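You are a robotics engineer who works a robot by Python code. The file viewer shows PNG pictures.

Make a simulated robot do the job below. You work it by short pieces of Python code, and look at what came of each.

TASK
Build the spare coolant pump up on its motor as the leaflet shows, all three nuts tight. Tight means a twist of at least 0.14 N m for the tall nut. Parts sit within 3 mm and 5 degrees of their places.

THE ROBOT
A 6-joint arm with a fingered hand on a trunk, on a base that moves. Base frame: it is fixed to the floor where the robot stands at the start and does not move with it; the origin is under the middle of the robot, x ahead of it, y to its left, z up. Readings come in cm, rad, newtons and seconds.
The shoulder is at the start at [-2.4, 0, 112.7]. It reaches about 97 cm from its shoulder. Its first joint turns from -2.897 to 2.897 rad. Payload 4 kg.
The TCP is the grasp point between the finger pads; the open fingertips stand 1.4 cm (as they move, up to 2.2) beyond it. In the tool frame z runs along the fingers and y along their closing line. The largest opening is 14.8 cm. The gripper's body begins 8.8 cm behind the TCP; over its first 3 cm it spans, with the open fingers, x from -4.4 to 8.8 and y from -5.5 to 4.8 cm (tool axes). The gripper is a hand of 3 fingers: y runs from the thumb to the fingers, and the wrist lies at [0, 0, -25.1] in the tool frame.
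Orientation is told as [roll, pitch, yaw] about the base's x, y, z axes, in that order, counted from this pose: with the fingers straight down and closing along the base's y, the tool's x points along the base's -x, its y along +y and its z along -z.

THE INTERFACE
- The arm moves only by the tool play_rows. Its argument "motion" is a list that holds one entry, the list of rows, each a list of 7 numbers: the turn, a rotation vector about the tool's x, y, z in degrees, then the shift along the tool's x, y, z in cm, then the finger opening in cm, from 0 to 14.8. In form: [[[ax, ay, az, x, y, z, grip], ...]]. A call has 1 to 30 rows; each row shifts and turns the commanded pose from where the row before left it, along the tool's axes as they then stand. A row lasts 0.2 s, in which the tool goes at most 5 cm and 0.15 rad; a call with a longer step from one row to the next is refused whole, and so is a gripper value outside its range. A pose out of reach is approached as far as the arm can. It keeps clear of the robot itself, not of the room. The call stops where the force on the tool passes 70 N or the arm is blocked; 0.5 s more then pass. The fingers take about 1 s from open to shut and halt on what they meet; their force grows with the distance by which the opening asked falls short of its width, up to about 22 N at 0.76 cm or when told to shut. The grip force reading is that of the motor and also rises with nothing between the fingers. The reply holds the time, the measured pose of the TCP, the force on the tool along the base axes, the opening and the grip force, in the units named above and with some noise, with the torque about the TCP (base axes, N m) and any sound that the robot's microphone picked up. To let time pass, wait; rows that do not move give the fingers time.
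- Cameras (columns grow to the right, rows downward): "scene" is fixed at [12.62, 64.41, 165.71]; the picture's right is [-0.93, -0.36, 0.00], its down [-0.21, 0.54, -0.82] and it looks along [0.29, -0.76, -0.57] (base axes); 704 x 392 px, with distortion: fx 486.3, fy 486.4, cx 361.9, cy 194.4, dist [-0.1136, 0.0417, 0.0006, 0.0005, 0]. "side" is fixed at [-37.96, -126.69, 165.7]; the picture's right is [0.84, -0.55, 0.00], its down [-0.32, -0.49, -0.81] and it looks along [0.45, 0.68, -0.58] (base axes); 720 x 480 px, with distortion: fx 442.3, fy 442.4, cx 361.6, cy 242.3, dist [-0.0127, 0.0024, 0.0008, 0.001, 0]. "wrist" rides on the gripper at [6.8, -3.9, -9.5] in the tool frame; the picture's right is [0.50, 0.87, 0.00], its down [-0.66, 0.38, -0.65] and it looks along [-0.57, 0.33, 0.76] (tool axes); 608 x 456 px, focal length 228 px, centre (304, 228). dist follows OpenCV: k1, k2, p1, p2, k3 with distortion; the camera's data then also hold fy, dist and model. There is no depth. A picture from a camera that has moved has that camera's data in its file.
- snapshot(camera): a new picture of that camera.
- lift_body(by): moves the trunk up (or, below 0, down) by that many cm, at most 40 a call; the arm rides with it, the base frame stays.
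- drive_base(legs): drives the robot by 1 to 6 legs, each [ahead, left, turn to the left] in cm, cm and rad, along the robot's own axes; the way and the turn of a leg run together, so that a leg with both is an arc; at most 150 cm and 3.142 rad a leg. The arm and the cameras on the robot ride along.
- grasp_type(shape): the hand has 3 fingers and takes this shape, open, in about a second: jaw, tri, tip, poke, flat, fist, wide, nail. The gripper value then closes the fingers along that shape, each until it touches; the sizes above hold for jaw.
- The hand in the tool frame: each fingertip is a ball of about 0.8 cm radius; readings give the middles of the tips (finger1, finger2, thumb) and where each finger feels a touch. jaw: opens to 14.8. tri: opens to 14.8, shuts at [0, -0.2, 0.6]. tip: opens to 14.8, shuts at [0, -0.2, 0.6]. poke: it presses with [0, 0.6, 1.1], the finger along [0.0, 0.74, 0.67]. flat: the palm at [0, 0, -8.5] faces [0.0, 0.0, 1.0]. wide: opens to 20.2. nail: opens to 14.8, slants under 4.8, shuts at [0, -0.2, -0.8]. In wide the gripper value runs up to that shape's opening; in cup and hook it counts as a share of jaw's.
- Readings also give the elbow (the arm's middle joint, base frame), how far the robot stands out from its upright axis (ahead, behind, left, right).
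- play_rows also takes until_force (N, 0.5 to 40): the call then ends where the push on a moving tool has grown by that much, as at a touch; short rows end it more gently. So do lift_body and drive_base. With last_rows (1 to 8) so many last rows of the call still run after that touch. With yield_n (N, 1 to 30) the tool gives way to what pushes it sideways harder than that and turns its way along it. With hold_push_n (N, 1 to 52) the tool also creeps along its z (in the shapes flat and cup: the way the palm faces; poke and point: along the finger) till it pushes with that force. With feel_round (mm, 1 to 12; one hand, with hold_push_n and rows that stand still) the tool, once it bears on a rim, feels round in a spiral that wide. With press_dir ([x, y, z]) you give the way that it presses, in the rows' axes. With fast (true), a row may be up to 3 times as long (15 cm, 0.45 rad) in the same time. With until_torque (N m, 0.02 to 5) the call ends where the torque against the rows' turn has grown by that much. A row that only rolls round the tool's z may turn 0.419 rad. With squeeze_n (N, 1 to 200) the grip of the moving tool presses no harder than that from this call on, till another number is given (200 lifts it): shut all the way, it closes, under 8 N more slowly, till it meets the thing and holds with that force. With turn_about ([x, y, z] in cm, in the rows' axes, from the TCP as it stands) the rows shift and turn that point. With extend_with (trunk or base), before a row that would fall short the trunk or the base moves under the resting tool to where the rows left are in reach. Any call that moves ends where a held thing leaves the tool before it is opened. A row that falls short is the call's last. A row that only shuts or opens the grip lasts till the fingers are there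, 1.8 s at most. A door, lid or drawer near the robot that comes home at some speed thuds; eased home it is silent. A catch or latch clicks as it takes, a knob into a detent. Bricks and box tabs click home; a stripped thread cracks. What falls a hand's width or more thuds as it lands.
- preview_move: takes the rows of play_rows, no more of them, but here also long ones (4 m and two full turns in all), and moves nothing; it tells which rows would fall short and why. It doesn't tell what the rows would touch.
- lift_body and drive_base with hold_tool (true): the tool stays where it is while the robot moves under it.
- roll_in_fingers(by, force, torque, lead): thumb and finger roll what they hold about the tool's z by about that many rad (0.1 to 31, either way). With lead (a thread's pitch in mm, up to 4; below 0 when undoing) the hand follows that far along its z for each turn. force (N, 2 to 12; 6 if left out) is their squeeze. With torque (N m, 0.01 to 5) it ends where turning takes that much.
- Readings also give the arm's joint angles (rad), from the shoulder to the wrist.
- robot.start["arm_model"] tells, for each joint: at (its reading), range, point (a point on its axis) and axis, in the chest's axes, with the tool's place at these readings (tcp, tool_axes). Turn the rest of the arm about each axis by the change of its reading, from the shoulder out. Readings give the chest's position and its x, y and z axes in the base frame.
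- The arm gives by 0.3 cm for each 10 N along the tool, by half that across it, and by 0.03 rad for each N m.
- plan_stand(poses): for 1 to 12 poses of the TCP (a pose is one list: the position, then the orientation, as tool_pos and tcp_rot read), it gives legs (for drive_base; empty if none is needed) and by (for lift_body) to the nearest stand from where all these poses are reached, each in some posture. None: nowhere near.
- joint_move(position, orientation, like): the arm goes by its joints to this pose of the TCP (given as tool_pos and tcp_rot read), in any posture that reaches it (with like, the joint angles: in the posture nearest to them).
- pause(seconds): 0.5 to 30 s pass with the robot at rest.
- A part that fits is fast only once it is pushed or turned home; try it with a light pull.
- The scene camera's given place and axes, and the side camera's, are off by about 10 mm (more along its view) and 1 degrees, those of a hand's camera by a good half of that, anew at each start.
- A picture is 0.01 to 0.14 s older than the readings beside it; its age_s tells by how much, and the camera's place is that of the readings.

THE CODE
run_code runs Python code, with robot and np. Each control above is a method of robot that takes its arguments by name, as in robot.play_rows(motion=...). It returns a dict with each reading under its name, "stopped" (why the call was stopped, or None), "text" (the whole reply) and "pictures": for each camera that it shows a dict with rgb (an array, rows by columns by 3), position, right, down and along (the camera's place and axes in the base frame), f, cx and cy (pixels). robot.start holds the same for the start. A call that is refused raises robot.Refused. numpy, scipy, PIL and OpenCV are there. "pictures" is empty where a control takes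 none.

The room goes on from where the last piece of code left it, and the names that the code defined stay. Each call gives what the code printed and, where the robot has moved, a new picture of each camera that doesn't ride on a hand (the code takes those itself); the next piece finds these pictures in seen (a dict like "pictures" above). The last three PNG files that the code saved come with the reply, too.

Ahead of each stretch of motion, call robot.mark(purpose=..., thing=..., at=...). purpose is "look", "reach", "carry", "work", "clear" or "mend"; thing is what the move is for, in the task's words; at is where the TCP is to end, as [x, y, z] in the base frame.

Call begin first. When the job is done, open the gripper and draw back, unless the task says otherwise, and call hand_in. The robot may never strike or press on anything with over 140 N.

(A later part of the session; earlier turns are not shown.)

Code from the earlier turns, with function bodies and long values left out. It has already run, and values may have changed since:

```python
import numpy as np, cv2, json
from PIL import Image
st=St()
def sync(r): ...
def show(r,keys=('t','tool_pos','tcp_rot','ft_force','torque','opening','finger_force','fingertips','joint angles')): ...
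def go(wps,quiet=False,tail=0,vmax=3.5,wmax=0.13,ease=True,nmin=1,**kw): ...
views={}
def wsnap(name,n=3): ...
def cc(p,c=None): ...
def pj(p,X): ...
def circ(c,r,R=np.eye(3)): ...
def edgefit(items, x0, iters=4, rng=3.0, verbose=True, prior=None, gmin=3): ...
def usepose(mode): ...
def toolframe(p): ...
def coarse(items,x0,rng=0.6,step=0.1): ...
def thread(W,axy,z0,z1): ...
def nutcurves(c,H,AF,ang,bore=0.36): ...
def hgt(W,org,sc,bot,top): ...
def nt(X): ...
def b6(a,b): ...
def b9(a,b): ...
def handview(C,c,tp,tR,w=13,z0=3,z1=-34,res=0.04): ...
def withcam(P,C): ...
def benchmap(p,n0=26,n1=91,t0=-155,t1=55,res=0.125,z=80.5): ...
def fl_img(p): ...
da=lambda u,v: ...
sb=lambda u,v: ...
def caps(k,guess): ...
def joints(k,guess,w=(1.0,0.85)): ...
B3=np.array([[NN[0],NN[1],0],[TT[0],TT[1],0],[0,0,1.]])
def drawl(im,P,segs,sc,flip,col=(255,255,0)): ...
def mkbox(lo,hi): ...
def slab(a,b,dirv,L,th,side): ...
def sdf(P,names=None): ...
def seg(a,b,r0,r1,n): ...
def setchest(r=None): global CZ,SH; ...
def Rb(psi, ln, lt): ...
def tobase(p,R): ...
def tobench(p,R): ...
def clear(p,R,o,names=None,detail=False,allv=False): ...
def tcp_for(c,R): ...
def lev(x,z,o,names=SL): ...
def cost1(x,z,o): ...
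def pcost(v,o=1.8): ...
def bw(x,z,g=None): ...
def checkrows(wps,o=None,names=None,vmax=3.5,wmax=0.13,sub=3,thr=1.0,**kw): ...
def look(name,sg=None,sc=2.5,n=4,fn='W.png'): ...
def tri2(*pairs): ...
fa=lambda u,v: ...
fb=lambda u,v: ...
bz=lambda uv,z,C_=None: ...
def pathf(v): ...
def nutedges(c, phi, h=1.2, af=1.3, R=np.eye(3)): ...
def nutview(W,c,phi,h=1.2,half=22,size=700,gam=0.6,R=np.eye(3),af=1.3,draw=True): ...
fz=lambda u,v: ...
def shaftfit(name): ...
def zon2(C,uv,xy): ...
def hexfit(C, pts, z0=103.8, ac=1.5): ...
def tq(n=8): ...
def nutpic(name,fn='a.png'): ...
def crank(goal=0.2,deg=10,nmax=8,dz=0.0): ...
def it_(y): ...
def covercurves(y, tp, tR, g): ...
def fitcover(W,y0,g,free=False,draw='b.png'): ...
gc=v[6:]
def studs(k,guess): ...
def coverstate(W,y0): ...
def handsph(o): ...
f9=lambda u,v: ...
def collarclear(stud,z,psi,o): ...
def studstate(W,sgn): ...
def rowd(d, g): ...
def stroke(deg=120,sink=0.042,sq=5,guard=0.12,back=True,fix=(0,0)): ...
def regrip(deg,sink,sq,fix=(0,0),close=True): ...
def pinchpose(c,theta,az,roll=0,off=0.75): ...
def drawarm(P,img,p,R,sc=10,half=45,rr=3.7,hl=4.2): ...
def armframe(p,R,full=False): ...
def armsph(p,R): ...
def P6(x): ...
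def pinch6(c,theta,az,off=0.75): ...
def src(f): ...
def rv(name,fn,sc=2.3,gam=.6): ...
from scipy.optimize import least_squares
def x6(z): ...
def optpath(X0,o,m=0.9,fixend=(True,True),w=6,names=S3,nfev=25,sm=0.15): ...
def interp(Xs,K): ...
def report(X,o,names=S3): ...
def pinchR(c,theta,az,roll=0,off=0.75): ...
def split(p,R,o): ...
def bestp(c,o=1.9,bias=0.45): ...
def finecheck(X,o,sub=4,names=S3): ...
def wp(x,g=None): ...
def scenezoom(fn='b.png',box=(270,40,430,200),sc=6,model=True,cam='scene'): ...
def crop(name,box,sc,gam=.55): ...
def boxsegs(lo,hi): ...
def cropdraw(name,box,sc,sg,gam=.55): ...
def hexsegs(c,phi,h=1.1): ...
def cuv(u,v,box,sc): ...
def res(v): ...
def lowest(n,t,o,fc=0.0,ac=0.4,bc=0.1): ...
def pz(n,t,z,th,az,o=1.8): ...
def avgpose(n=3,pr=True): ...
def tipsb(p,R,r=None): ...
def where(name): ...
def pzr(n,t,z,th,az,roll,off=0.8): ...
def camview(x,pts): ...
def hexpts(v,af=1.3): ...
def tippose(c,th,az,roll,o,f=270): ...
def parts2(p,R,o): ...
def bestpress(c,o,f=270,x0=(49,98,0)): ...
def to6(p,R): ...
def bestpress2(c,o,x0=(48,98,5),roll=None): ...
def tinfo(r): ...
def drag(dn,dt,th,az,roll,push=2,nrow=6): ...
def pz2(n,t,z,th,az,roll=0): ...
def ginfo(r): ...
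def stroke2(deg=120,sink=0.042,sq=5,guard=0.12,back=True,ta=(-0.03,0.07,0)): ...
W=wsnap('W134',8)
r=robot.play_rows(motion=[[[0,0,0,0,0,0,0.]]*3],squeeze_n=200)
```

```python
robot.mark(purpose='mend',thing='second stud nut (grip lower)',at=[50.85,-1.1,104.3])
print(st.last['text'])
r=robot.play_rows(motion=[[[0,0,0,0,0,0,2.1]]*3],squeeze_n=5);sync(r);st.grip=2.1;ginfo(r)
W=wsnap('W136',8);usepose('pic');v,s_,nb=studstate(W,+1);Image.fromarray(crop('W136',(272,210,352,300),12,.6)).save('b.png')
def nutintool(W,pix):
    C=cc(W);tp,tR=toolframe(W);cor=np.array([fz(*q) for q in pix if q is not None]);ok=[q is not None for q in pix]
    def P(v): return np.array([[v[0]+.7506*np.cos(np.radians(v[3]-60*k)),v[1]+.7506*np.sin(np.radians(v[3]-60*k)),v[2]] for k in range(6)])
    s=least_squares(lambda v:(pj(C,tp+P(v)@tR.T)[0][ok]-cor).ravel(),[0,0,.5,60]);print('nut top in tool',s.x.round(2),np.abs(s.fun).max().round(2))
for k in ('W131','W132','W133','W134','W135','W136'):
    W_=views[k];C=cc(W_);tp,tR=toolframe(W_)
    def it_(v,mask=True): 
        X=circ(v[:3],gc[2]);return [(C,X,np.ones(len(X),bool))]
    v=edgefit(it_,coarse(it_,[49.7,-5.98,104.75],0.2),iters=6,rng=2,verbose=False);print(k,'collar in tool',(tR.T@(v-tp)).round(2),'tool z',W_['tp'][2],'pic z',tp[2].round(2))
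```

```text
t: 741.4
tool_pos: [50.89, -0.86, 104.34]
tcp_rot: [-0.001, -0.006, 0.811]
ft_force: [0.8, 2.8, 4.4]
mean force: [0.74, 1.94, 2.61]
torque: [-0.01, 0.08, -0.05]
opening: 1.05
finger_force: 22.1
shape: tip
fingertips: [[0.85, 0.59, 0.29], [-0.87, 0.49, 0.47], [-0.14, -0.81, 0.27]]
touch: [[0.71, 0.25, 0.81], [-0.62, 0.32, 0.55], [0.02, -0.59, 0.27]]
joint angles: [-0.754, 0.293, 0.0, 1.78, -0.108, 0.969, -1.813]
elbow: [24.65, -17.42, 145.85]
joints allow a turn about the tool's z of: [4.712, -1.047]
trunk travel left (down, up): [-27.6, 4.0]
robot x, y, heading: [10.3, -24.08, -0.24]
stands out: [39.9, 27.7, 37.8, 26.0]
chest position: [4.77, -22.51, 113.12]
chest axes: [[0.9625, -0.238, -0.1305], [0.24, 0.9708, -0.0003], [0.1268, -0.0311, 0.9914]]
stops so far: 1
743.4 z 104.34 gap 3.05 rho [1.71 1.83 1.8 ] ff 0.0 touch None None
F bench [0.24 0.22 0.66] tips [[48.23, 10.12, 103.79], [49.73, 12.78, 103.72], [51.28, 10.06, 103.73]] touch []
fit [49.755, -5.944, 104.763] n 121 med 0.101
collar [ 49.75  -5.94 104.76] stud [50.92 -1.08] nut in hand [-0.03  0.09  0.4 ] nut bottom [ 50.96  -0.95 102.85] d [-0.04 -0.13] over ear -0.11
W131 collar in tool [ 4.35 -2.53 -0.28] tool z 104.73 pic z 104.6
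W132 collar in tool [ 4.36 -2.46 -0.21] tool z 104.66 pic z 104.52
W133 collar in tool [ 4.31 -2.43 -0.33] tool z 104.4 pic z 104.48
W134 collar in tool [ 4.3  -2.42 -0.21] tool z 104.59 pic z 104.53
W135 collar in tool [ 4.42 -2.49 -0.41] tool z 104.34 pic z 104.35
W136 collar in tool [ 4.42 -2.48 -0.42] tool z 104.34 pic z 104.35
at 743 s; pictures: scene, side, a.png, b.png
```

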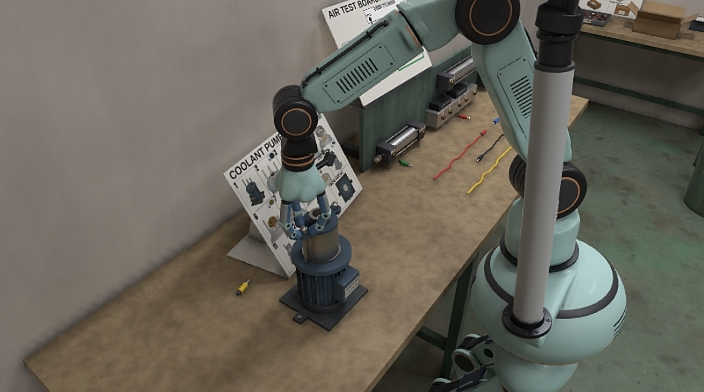

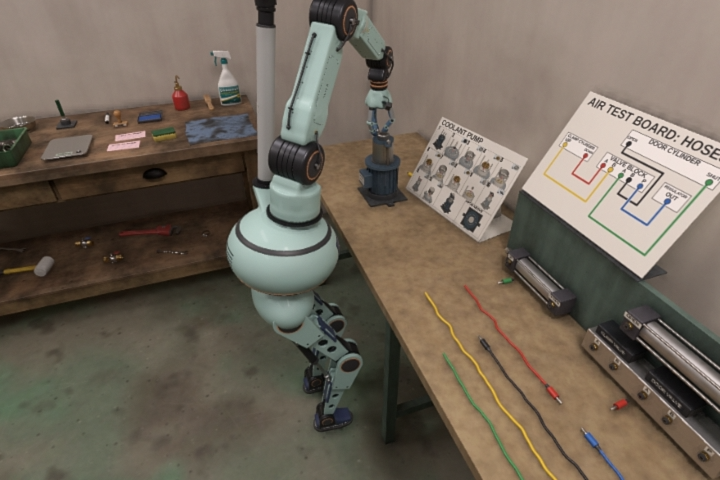

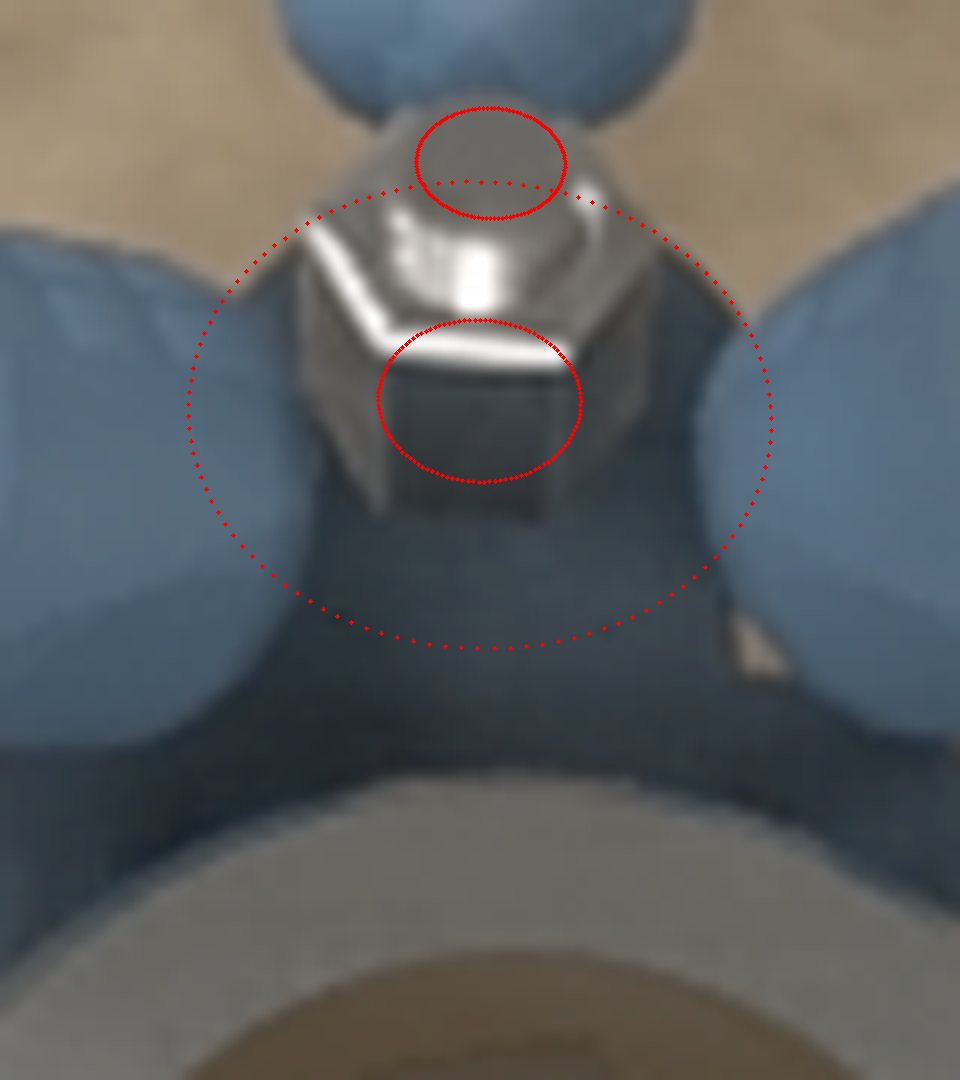

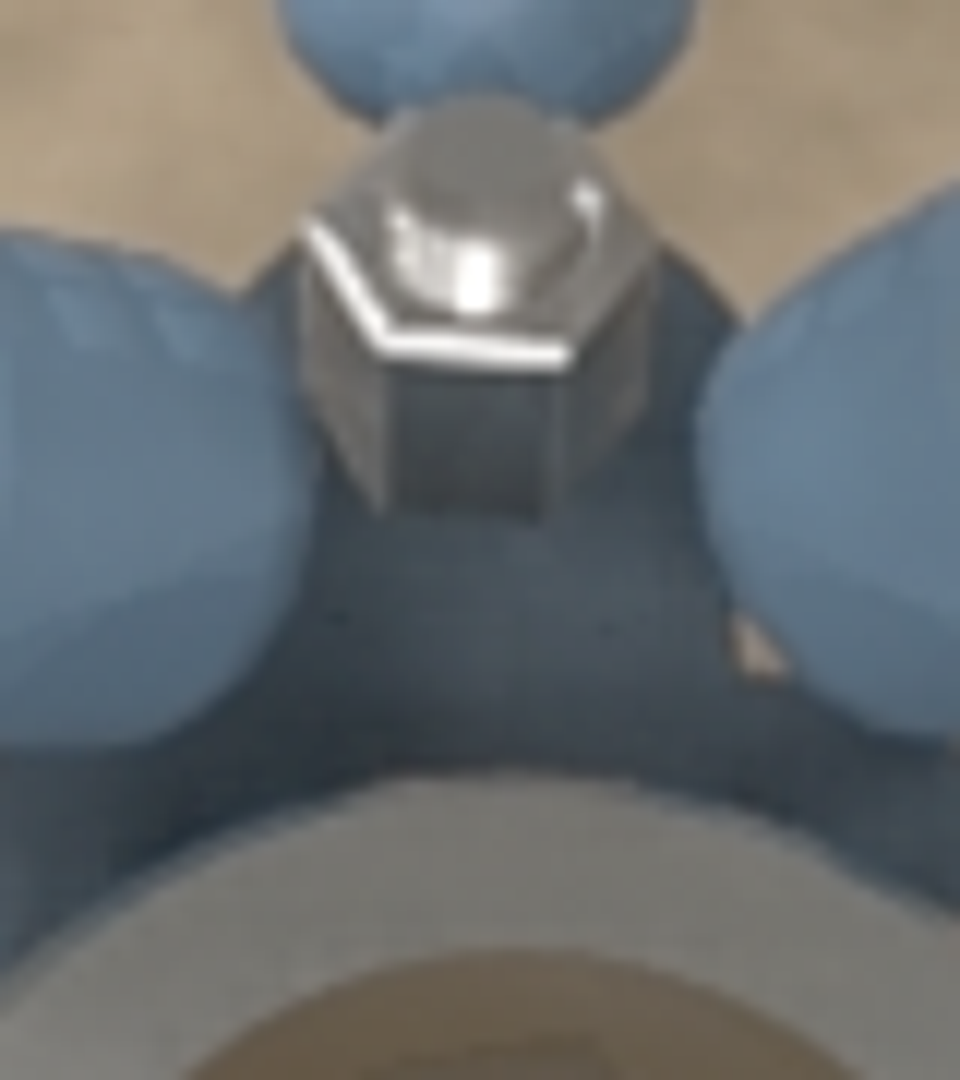

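```python
ks=[]
for k,W_ in views.items():
    if 'tips' in W_ and abs(W_['tp'][0]-49.5)<2 and W_['tp'][2]<106 and W_['tp'][2]>100:
        T=W_['tips'];rho=np.hypot(T[:,0],T[:,1])
        if rho.max()<1.45: print(k,W_['tp'],rho.round(2),T[:,2]);ks.append(k)
```

```text
W65 [ 49.51  -5.87 105.83] [1.26 1.28 1.15] [0.54 0.58 0.59]
W66 [ 49.69  -5.8  105.02] [1.26 1.28 1.15] [0.54 0.58 0.59]
W67 [ 49.6   -5.99 104.57] [1.26 1.3  1.15] [0.54 0.62 0.45]
W72 [ 49.52  -5.8  103.99] [1.17 1.25 1.13] [0.5  0.46 0.49]
W73 [ 49.73  -5.75 104.13] [1.15 1.27 1.13] [0.51 0.51 0.49]
W74 [ 49.51  -5.62 104.09] [1.28 1.15 1.13] [0.47 0.44 0.49]
W75 [ 49.59  -5.6  104.66] [1.18 0.93 0.51] [0.28 0.42 0.23]
W77 [ 49.52  -5.89 103.85] [1.08 1.08 1.06] [0.3  0.31 0.33]
W78 [ 49.55  -5.89 103.84] [0.98 0.96 1.06] [0.26 0.36 0.33]
W93 [ 48.41 -10.69 105.01] [1.22 1.18 1.25] [0.51 0.48 0.59]
W94 [ 48.4  -10.73 104.99] [1.35 1.17 1.25] [0.51 0.61 0.59]
W95 [ 48.38 -10.58 104.51] [1.25 1.31 1.27] [0.62 0.56 0.52]
W96 [ 48.41 -10.6  104.65] [1.23 1.17 1.17] [0.57 0.58 0.52]
W98 [ 48.3  -10.75 104.44] [1.16 1.07 1.14] [0.5  0.65 0.53]
W99 [ 48.34 -10.71 104.43] [1.18 1.08 1.14] [0.49 0.68 0.53]
W100 [ 48.23 -10.9  104.46] [1.45 1.17 1.04] [0.49 0.24 0.37]
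W129 [ 50.8   -1.05 104.9 ] [1.12 1.36 1.11] [0.66 0.54 0.52]
W130 [ 50.85  -1.06 104.93] [1.24 1.36 1.17] [0.62 0.66 0.63]
W132 [ 50.84  -1.01 104.66] [1.21 1.33 1.07] [0.71 0.63 0.6 ]
W133 [ 50.89  -1.12 104.4 ] [1.01 1.03 0.92] [0.4  0.52 0.58]
W135 [ 50.89  -0.86 104.34] [1.03 1.   0.82] [0.29 0.47 0.27]
at 743 s; pictures: none, as the robot has not moved
```

```python
robot.mark(purpose='work',thing='second stud nut (tighten)',at=[50.85,-1.1,104.2])
r=go([(st.p+[-0.04,-0.12,0.16],None,2.1)],vmax=0.1,tail=1,quiet=True)
r=robot.play_rows(motion=[[[0,0,0,0,0,0,0.]]*3],squeeze_n=4);sync(r);st.grip=0;ginfo(r);print(r['fingertips'])
def colz(name):
    W_=wsnap(name,4);usepose('pic');C=cc(W_);tp,tR=toolframe(W_)
    def it_(v,mask=True): 
        X=circ(v[:3],gc[2]);return [(C,X,np.ones(len(X),bool))]
    v=edgefit(it_,coarse(it_,[49.7,-5.95,104.75],0.3),iters=6,rng=2,verbose=False);q=tR.T@(v-tp);print(name,'collar',v.round(2),'in tool',q.round(2),'ear at z_tool',round(q[2]+1.8,2));return q
colz('W137');Image.fromarray(crop('W137',(272,210,352,300),12,.6)).save('a.png')
```

```text
746.7 z 104.51 gap 1.54 rho [1.06 1.27 0.69] ff 3.8 touch [[0.62, 0.36, 0.43], [-0.85, 0.43, 0.49], [-0.02, -0.38, 0.58]] None
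F bench [ 0.41 -0.17  1.5 ] tips [[48.76, 9.94, 104.12], [49.77, 11.74, 104.04], [50.28, 10.14, 103.95]] touch [[49.05, 10.12, 104.08], [49.73, 11.43, 104.02], [50.02, 10.31, 103.93]]
[[0.92, 0.52, 0.38], [-1.14, 0.55, 0.48], [-0.01, -0.69, 0.56]]
W137 collar [ 49.78  -5.95 104.79] in tool [ 4.22 -2.31 -0.32] ear at z_tool 1.48
at 747 s; pictures: scene, side, a.png
```

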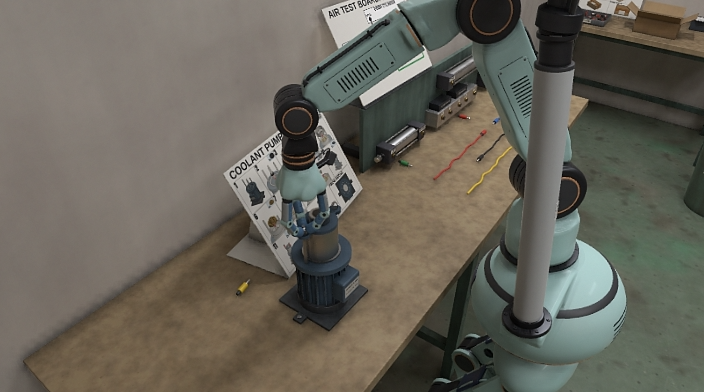

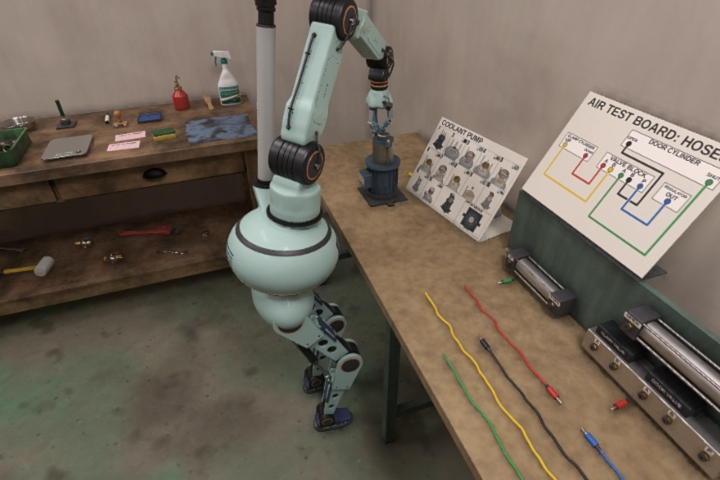

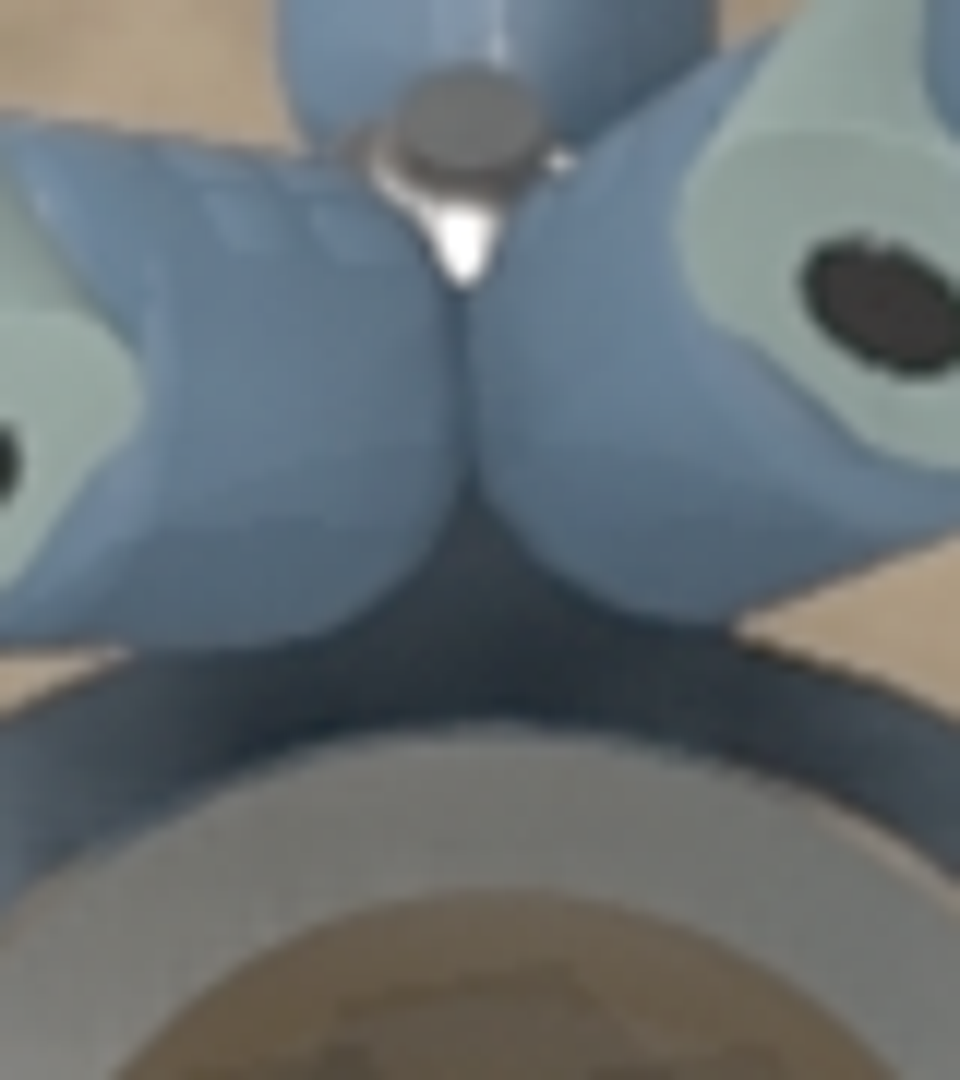

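```python
r=robot.play_rows(motion=[[[0,0,0,0,0,0,2.1],[0,0,0,-0.05,0.09,-0.08,2.1],[0,0,0,-0.03,0.05,0,2.1],[0,0,0,0,0,0,2.1]]],squeeze_n=4);sync(r)
colz('W138')
r=robot.play_rows(motion=[[[0,0,0,0,0,0,0.]]*3],squeeze_n=4);sync(r);st.grip=0;ginfo(r);print(r['fingertips'])
colz('W139');Image.fromarray(np.hstack([crop('W138',(272,210,352,280),8,.6),crop('W139',(272,210,352,280),8,.6)])).save('a.png')
```

```text
W138 collar [ 49.76  -6.04 104.69] in tool [ 4.21 -2.57 -0.31] ear at z_tool 1.49
749.4 z 104.52 gap 1.63 rho [0.85 1.14 1.04] ff 3.3 touch [[0.5, 0.15, 0.5], [-0.71, 0.42, 0.43], [-0.03, -0.58, 0.47]] None
F bench [ 0.02 -0.23  0.55] tips [[48.83, 10.35, 104.03], [49.55, 11.91, 104.03], [50.45, 10.21, 103.99]] touch [[49.19, 10.4, 104.02], [49.56, 11.59, 104.09], [50.09, 10.5, 104.05]]
[[0.73, 0.43, 0.48], [-0.98, 0.59, 0.49], [0.03, -1.04, 0.53]]
W139 collar [ 49.76  -6.03 104.67] in tool [ 4.23 -2.53 -0.29] ear at z_tool 1.51
at 749 s; pictures: scene, side, a.png
```

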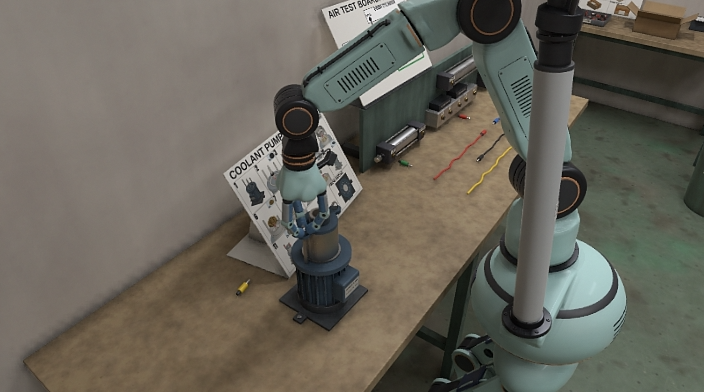

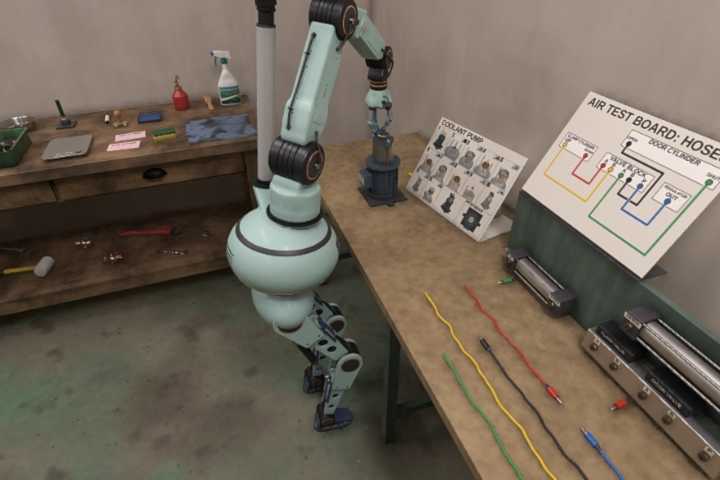

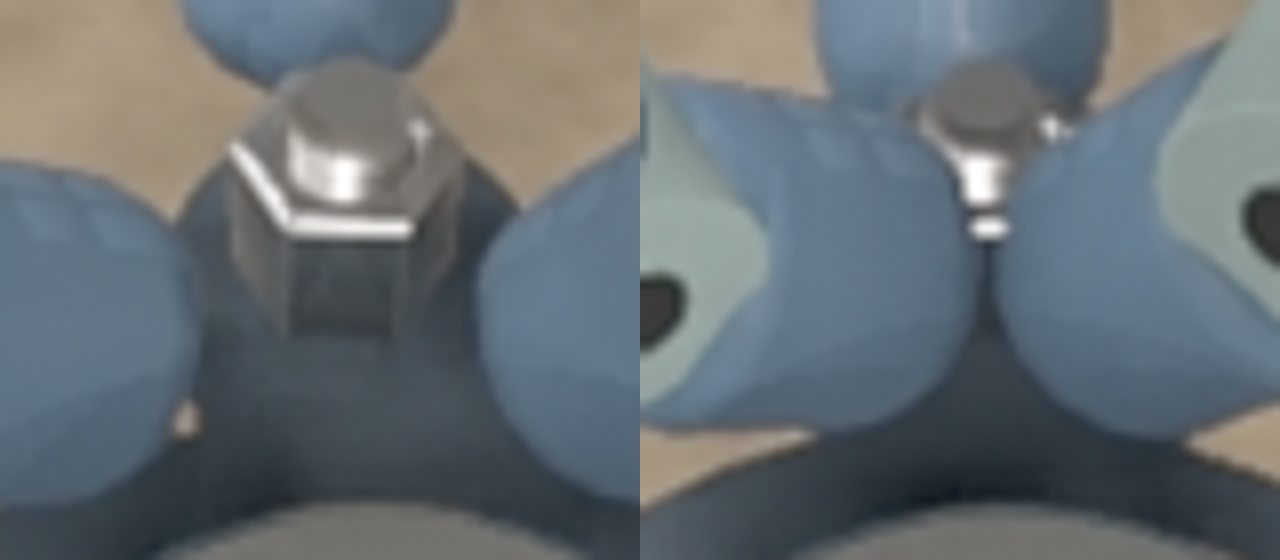

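```python
r=robot.play_rows(motion=[[[0,0,0,0,0,0.06,0.]]*3+[[0,0,0,0,0,0,0.]]*2],squeeze_n=200);sync(r);ginfo(r);print(r['fingertips'],r['torque'])
colz('W140')
def crank2(goal=0.22,deg=10,nmax=4,dz=0.0):
    for i in range(nmax):
        t0=st.last['torque'][2]
        r=robot.play_rows(motion=[[[0,0,2.5,0,0,dz,0]]*int(deg/2.5)+[[0,0,0,0,0,0,0]]],until_torque=max(0.05,goal+0.02-t0));sync(r);st.grip=0
        T=np.array(r['fingertips'])
        print(r['t'],'z',r['tool_pos'],'yaw',round(np.degrees(r['tcp_rot'][2])),'F',r['ft_force'],'T',r['torque'],'rho',np.hypot(T[:,0],T[:,1]).round(2),'az',np.degrees(np.arctan2(T[:,1],T[:,0])).round(0),'zt',T[:,2],'touch',r.get('touch'),(r['stopped'] or '')[:60])
        if r['torque'][2]>=goal-0.015 or r['stopped']: break
    return r
r=crank2(0.22,10,3)
colz('W141');Image.fromarray(np.hstack([crop('W140',(272,210,352,280),8,.6),crop('W141',(272,210,352,280),8,.6)])).save('a.png')
```

```text
750.8 z 104.34 gap 1.38 rho [0.81 1.08 0.71] ff 21.8 touch [[0.5, 0.18, 0.88], [-0.63, 0.53, 0.94], [-0.05, -0.64, 0.54]] None
F bench [0.23 0.46 2.61] tips [[49.0, 10.37, 104.02], [49.75, 11.8, 103.87], [50.37, 10.4, 103.83]] touch [[49.33, 10.38, 103.46], [49.59, 11.53, 103.4], [50.31, 10.44, 103.8]]
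[[0.67, 0.46, 0.32], [-0.94, 0.53, 0.48], [-0.04, -0.71, 0.51]] [0.05, 0.13, -0.05]
W140 collar [ 49.71  -6.03 104.68] in tool [ 4.22 -2.54 -0.39] ear at z_tool 1.41
751.9 z [50.86, -1.08, 104.34] yaw 37 F [0.5, 0.1, 2.8] T [0.08, 0.03, 0.08] rho [0.81 0.92 0.71] az [ 34. 146. -93.] zt [0.32 0.56 0.51] touch [[0.38, 0.43, 0.98], [-0.69, 0.27, 0.96], [0.03, -0.62, 0.51]] 
753.0 z [50.84, -1.07, 104.34] yaw 27 F [0.5, 1.0, 3.2] T [0.09, 0.05, 0.11] rho [0.81 0.92 0.71] az [ 34. 146. -93.] zt [0.32 0.56 0.51] touch [[0.42, 0.45, 1.05], [-0.69, 0.25, 0.91], [-0.05, -0.61, 0.58]] 
754.1 z [50.83, -1.06, 104.33] yaw 17 F [-0.5, 0.0, 2.8] T [0.09, 0.02, 0.13] rho [0.81 0.92 0.71] az [ 34. 146. -93.] zt [0.32 0.56 0.51] touch [[0.47, 0.54, 0.98], [-0.66, 0.27, 0.89], [-0.05, -0.58, 0.55]] 
W141 collar [ 49.75  -5.91 104.83] in tool [ 2.45 -4.3  -0.39] ear at z_tool 1.41
at 754 s; pictures: scene, side, a.png
```

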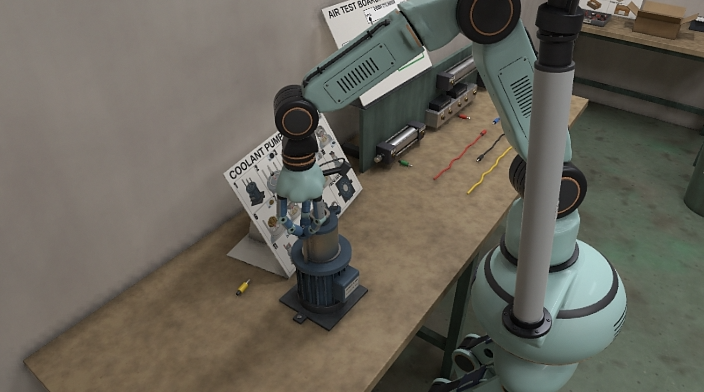

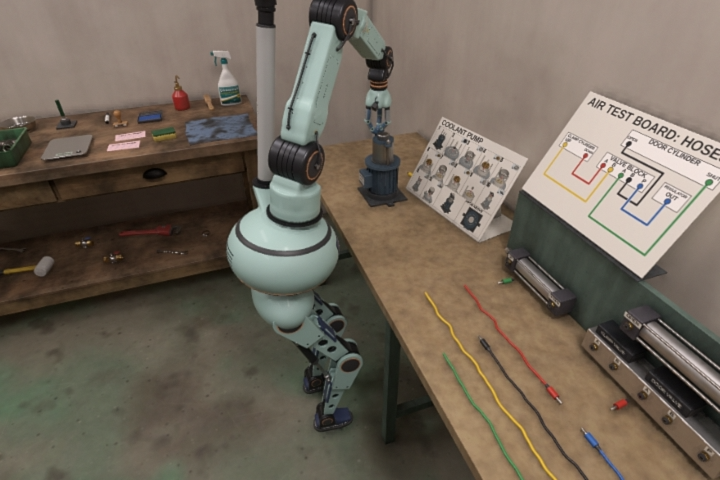

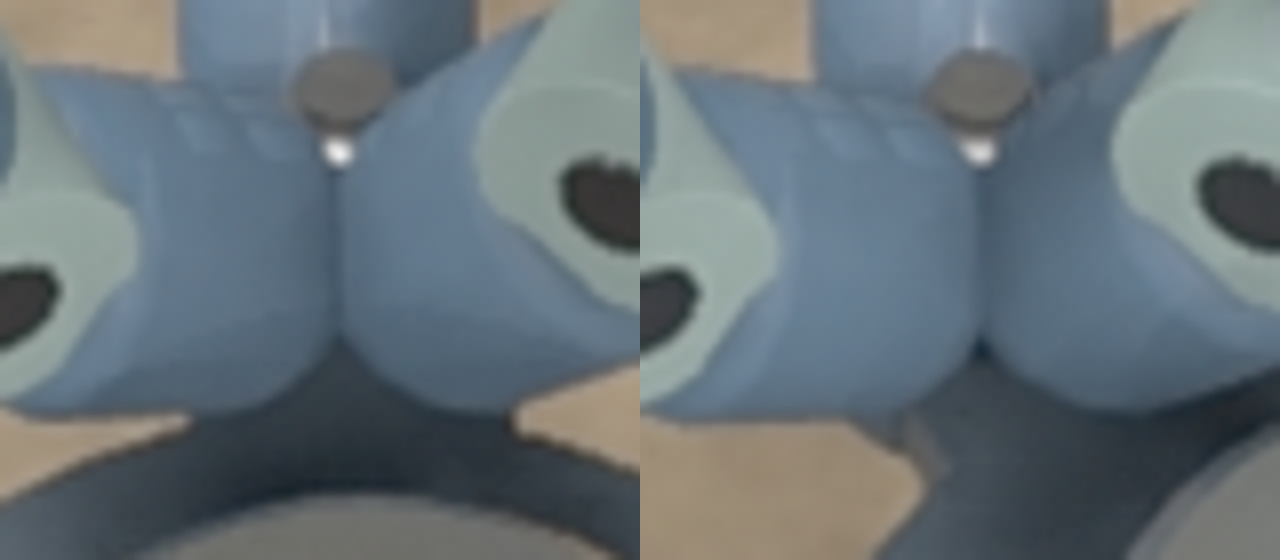

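```python
r=crank2(0.22,10,5)
colz('W142');Image.fromarray(np.hstack([crop('W141',(272,210,352,280),8,.6),crop('W142',(272,210,352,280),8,.6)])).save('a.png')
```

```text
755.2 z [50.82, -1.07, 104.33] yaw 7 F [-0.9, 3.3, 4.0] T [0.15, 0.06, 0.12] rho [0.81 0.99 0.71] az [ 34. 145. -93.] zt [0.32 0.49 0.51] touch [[0.37, 0.49, 1.0], [-0.86, 0.31, 0.92], [-0.04, -0.63, 0.49]] 
756.3 z [50.81, -1.05, 104.34] yaw -3 F [-1.3, 2.1, 1.8] T [0.12, 0.02, 0.14] rho [0.81 0.99 0.71] az [ 34. 145. -93.] zt [0.32 0.49 0.51] touch [[0.42, 0.55, 0.98], [-0.76, 0.28, 0.87], [-0.12, -0.58, 0.5]] 
757.6 z [50.61, -1.06, 104.41] yaw -13 F [-1.0, 2.8, 3.5] T [0.13, 0.03, 0.13] rho [0.81 0.99 0.71] az [ 34. 145. -93.] zt [0.32 0.49 0.51] touch [[0.33, 0.61, 1.13], [-0.79, 0.35, 1.0], [-0.04, -0.54, 0.41]] 
758.7 z [50.6, -1.04, 104.41] yaw -23 F [0.0, 2.8, 2.2] T [0.13, -0.06, 0.15] rho [0.81 0.99 0.71] az [ 34. 145. -93.] zt [0.32 0.49 0.51] touch [[0.35, 0.61, 1.16], [-0.75, 0.39, 0.98], [0.05, -0.62, 0.51]] 
760.0 z [50.6, -1.01, 104.4] yaw -33 F [-1.5, 3.3, 3.7] T [0.18, -0.02, 0.2] rho [0.81 0.99 0.71] az [ 34. 145. -93.] zt [0.32 0.49 0.51] touch [[0.46, 0.56, 1.06], [-0.83, 0.3, 0.93], [0.01, -0.6, 0.52]] 
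W142 collar [ 49.71  -5.95 104.66] in tool [-1.76 -4.65 -0.4 ] ear at z_tool 1.4
at 760 s; pictures: scene, side, a.png
```

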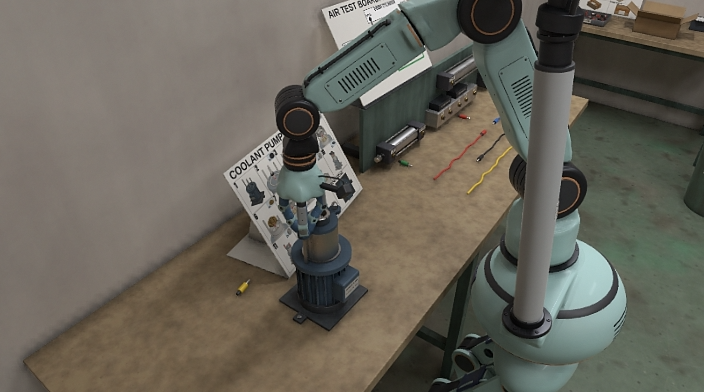

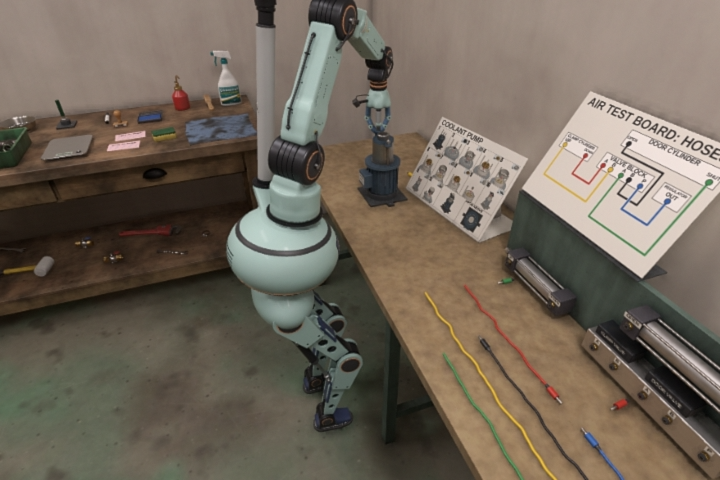

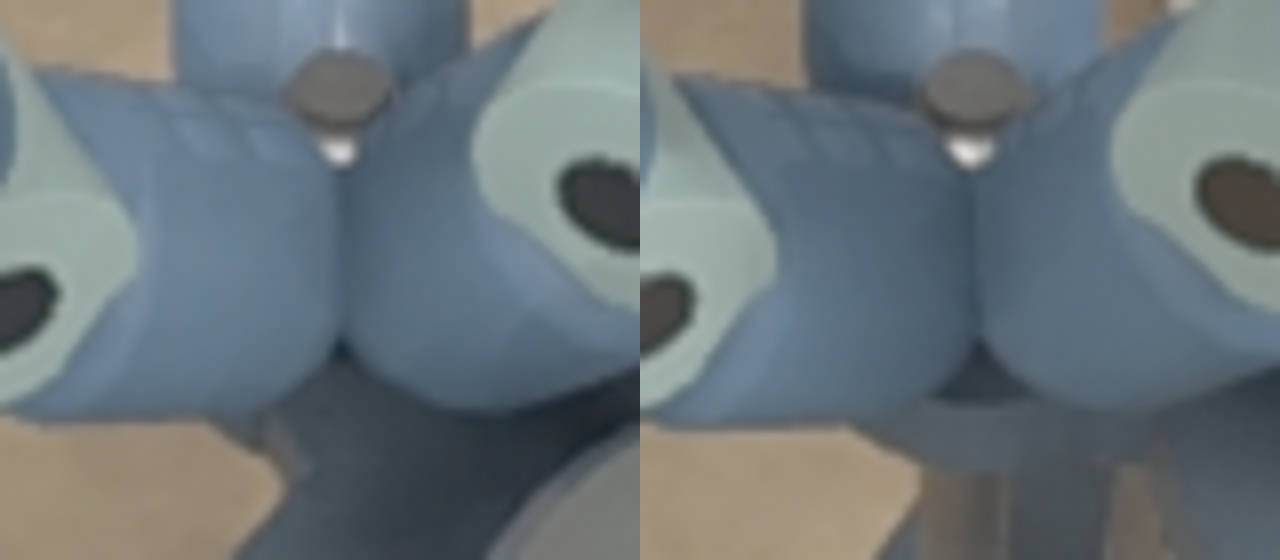

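```python
def tmean(n=4):
    rs=[robot.pause(seconds=0.5) for i in range(n)];st.last=rs[-1];print('torque z',[r['torque'][2] for r in rs],'F',rs[-1]['mean force'])
r=crank2(0.24,10,3);tmean(2)
```

```text
761.4 z [50.67, -1.08, 104.44] yaw -43 F [-0.8, 0.3, 2.7] T [0.2, -0.08, 0.13] rho [1.08 0.96 0.67] az [ 17. 132. -92.] zt [0.53 0.55 0.43] touch [[0.58, 0.45, 1.32], [-0.75, 0.29, 1.14], [-0.08, -0.61, 0.38]] 
762.5 z [50.74, -1.14, 104.5] yaw -53 F [0.3, -1.5, 2.3] T [0.15, -0.08, 0.05] rho [1.05 0.88 0.67] az [  5. 128. -92.] zt [0.49 0.31 0.43] touch [[0.64, 0.38, 1.28], [-0.52, 0.49, 1.22], [0.1, -0.49, 0.38]] 
763.8 z [50.62, -1.58, 104.39] yaw -64 F [-1.4, -10.7, 6.4] T [0.0, 0.06, 0.09] rho [1.02 1.01 0.52] az [-50. 103. -86.] zt [0.06 0.32 0.37] touch [None, [-0.07, 0.82, 0.66], None] 
torque z [0.11, 0.08] F [-0.35, -11.67, 5.05]
at 765 s; pictures: scene, side
```

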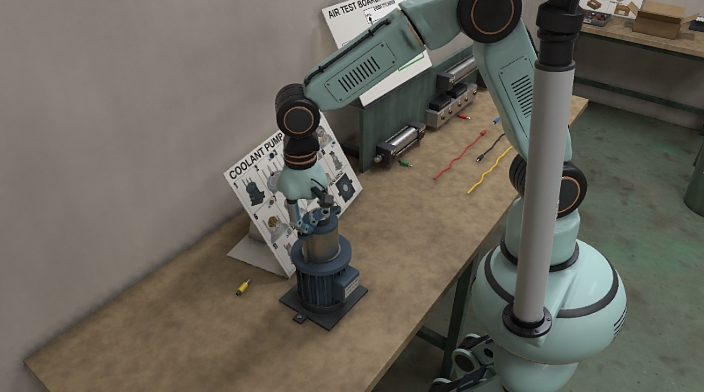

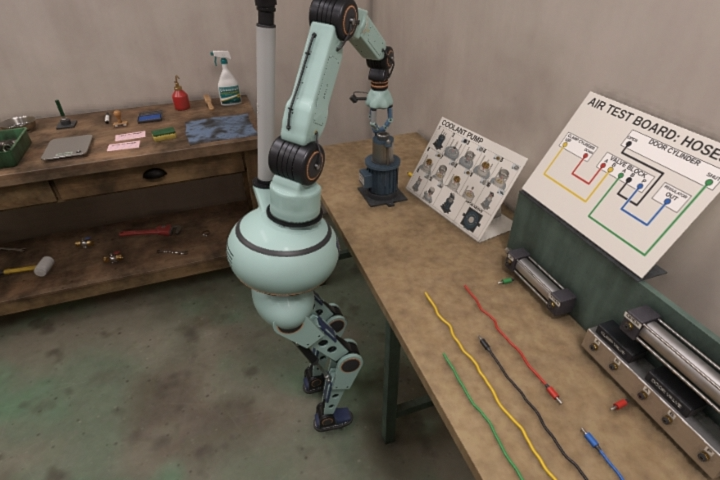

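```python
robot.mark(purpose='mend',thing='second stud nut (tips slipped off; release and check)',at=[50.8,-1.1,104.7])
r=robot.play_rows(motion=[[[0,0,0,0,0,0,2.1],[0,0,0,0,0,-0.25,2.1],[0,0,0,0,0,0,2.1],[0,0,0,0,0,0,2.1]]],squeeze_n=5);sync(r);st.grip=2.1;show(r);ginfo(r)
colz('W143');W=wsnap('W143',10);usepose('pic');Image.fromarray(crop('W143',(272,210,352,300),12,.6)).save('a.png');rv('W143','b.png',gam=.7)
```

```text
stopped: None | t=767.4 tool_pos=[50.64, -1.25, 104.56] tcp_rot=[0.005, 0.001, -1.109] ft_force=[0.4, 0.8, -0.2] torque=[0.01, 0.0, -0.01] opening=2.1 finger_force=0.1 fingertips=[[1.68, 1.13, 0.74], [-1.64, 1.0, 0.63], [0.01, -1.89, 0.56]] joint angles=[-0.752, 0.288, 0.0, 1.784, -0.108, 0.97, 0.103]
    ['mean force: [0.0, 0.17, -0.3]', "joints allow a turn about the tool's z of: [2.793, -2.967]", 'stops so far: 1']
767.4 z 104.56 gap 3.46 rho [2.02 1.92 1.89] ff 0.1 touch None None
F bench [-0.04  0.17 -0.3 ] tips [[49.34, 12.54, 103.83], [51.37, 9.9, 103.93], [48.1, 9.32, 103.99]] touch []
W143 collar [ 49.57  -5.91 104.7 ] in tool [-3.58 -3.13 -0.28] ear at z_tool 1.52
at 767 s; pictures: scene, side, a.png, b.png
```

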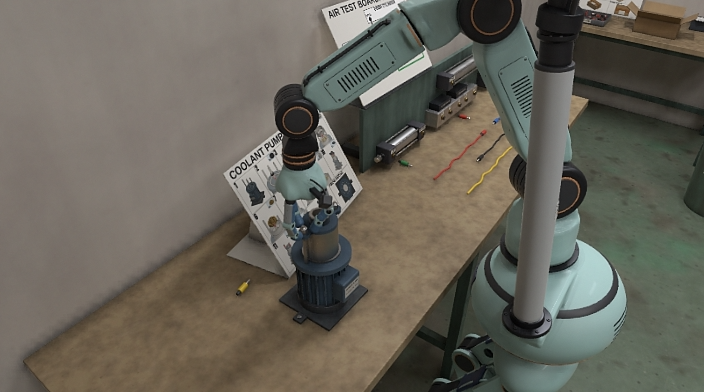

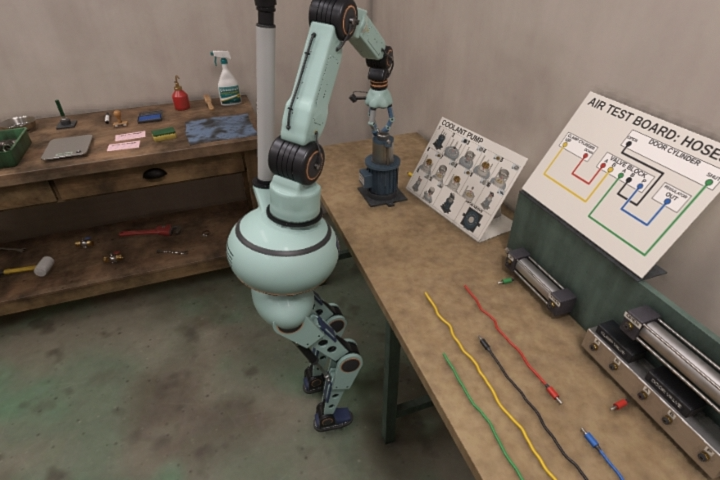

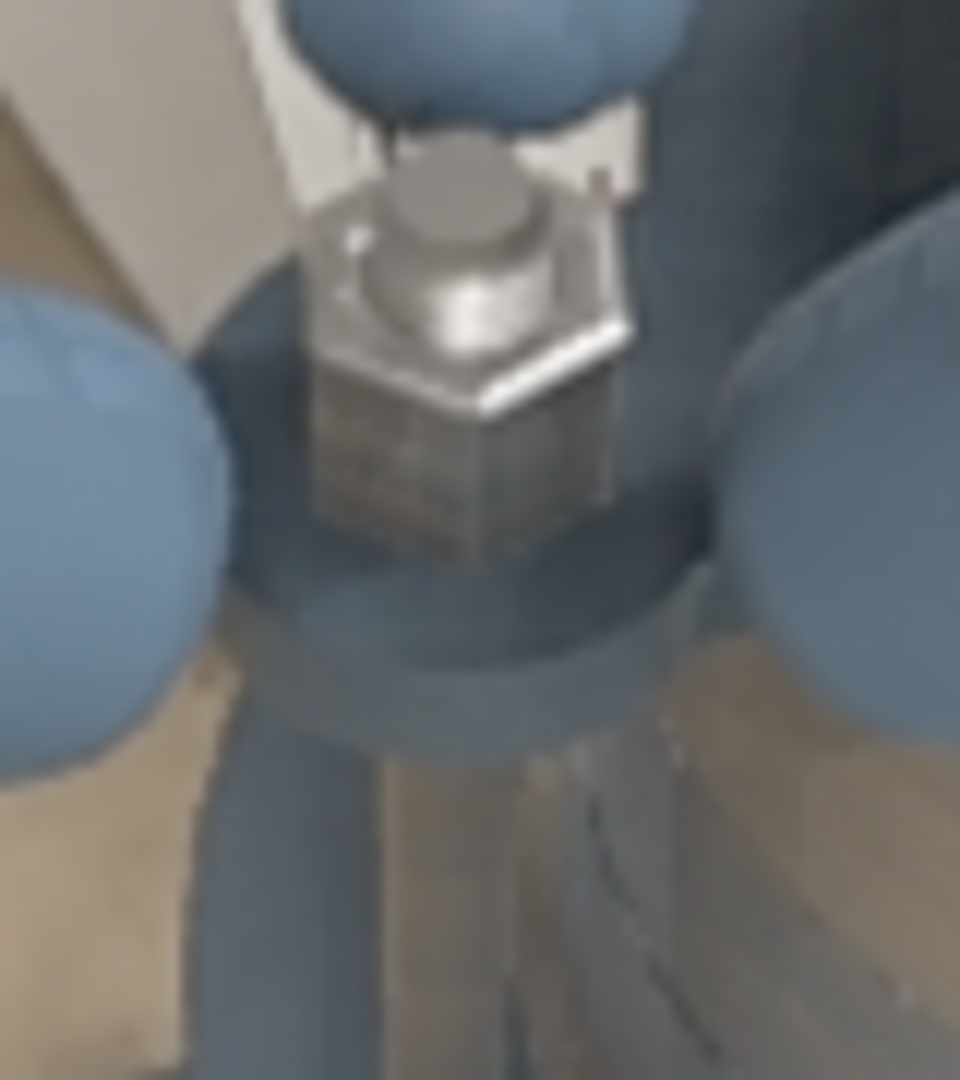

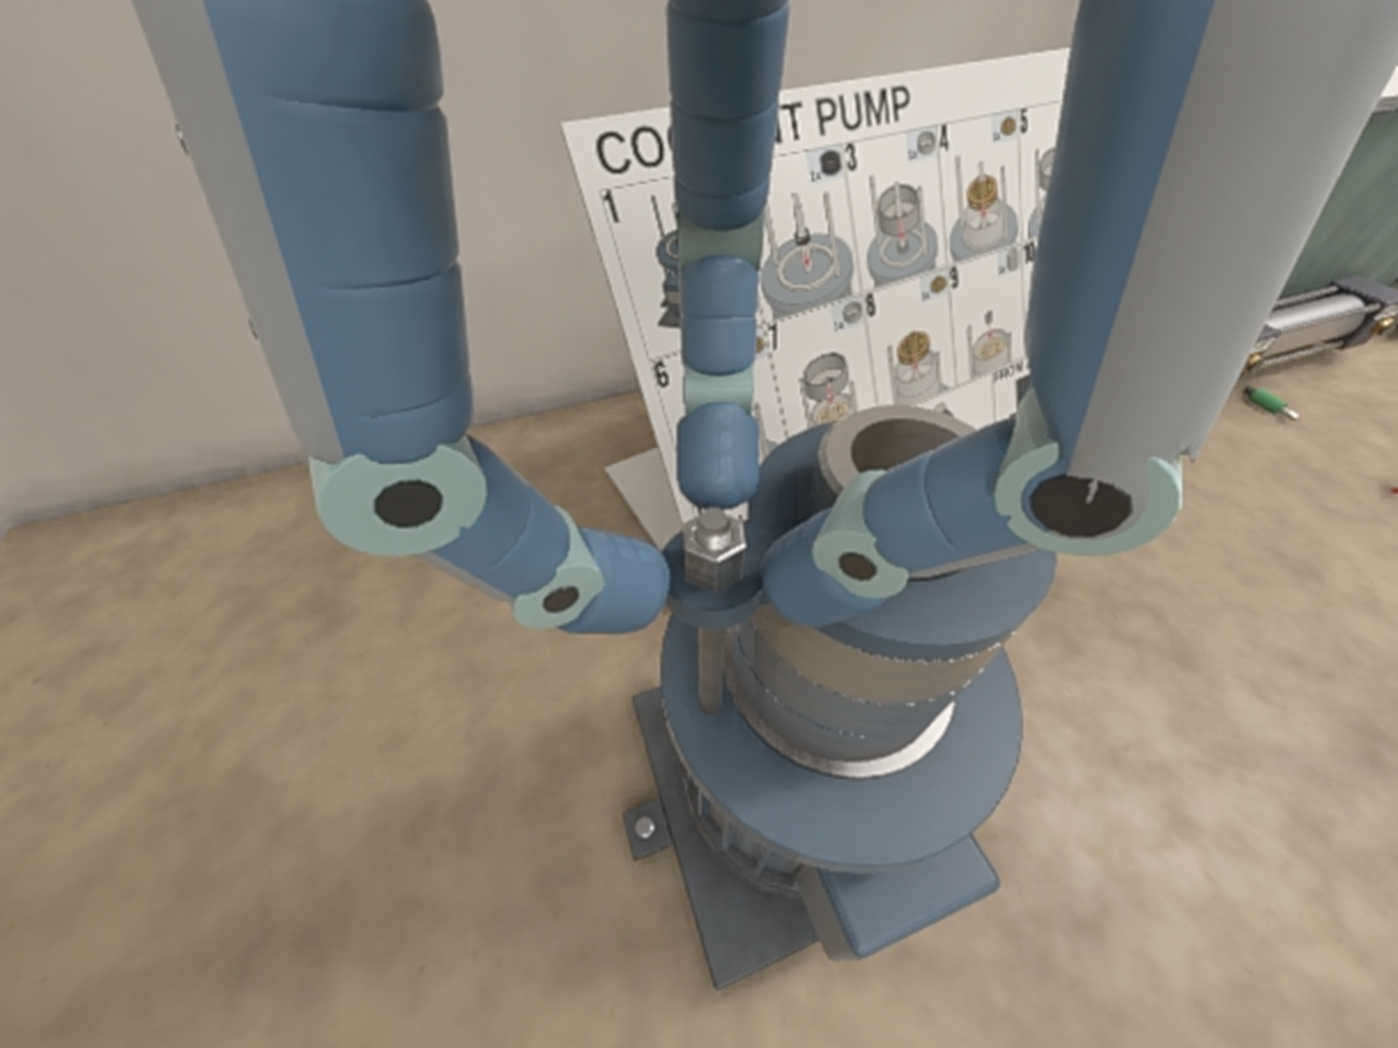

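```python
robot.mark(purpose='reach',thing='first stud nut',at=[48.4,-10.8,104.5])
pB=np.array([49.7,-5.97])-5*np.array([np.cos(np.radians(76.5)),np.sin(np.radians(76.5))]);print(pB)
def yawof(psi): return np.radians(psi-223.2)
def Rpsi(psi): return B3.T@Rb(psi,0,0)
wps=[(st.p+[0,0,1.3],None,2.1),([50.4,-2.5,107.2],Rpsi(150),2.1),([48.9,-9.4,107.2],Rpsi(118),2.1),([pB[0],pB[1],105.7],Rpsi(110),2.1)]
r=go(wps,vmax=2.0,tail=1)
W=wsnap('W144',10);usepose('pic');colz('W144b');Image.fromarray(crop('W144',(272,210,352,300),12,.6)).save('a.png');rv('W144','b.png',gam=.7)
```

```text
[ 48.53 -10.83]
stopped: None | t=769.6 tool_pos=[48.59, -10.64, 105.83] tcp_rot=[-0.004, 0.002, -1.972] ft_force=[1.2, 0.4, 0.0] torque=[-0.02, -0.02, 0.01] opening=2.1 finger_force=0.0 fingertips=[[1.58, 0.9, 0.55], [-1.64, 1.0, 0.63], [0.01, -1.89, 0.56]] joint angles=[-0.574, 0.131, 0.0, 1.957, -0.084, 0.944, 0.78]
    ["joints allow a turn about the tool's z of: [2.094, -3.665]", 'stops so far: 1']
W144b collar [ 49.57  -5.92 104.78] in tool [ 4.79 -1.02  1.05] ear at z_tool 2.85
at 770 s; pictures: scene, side, a.png, b.png
```

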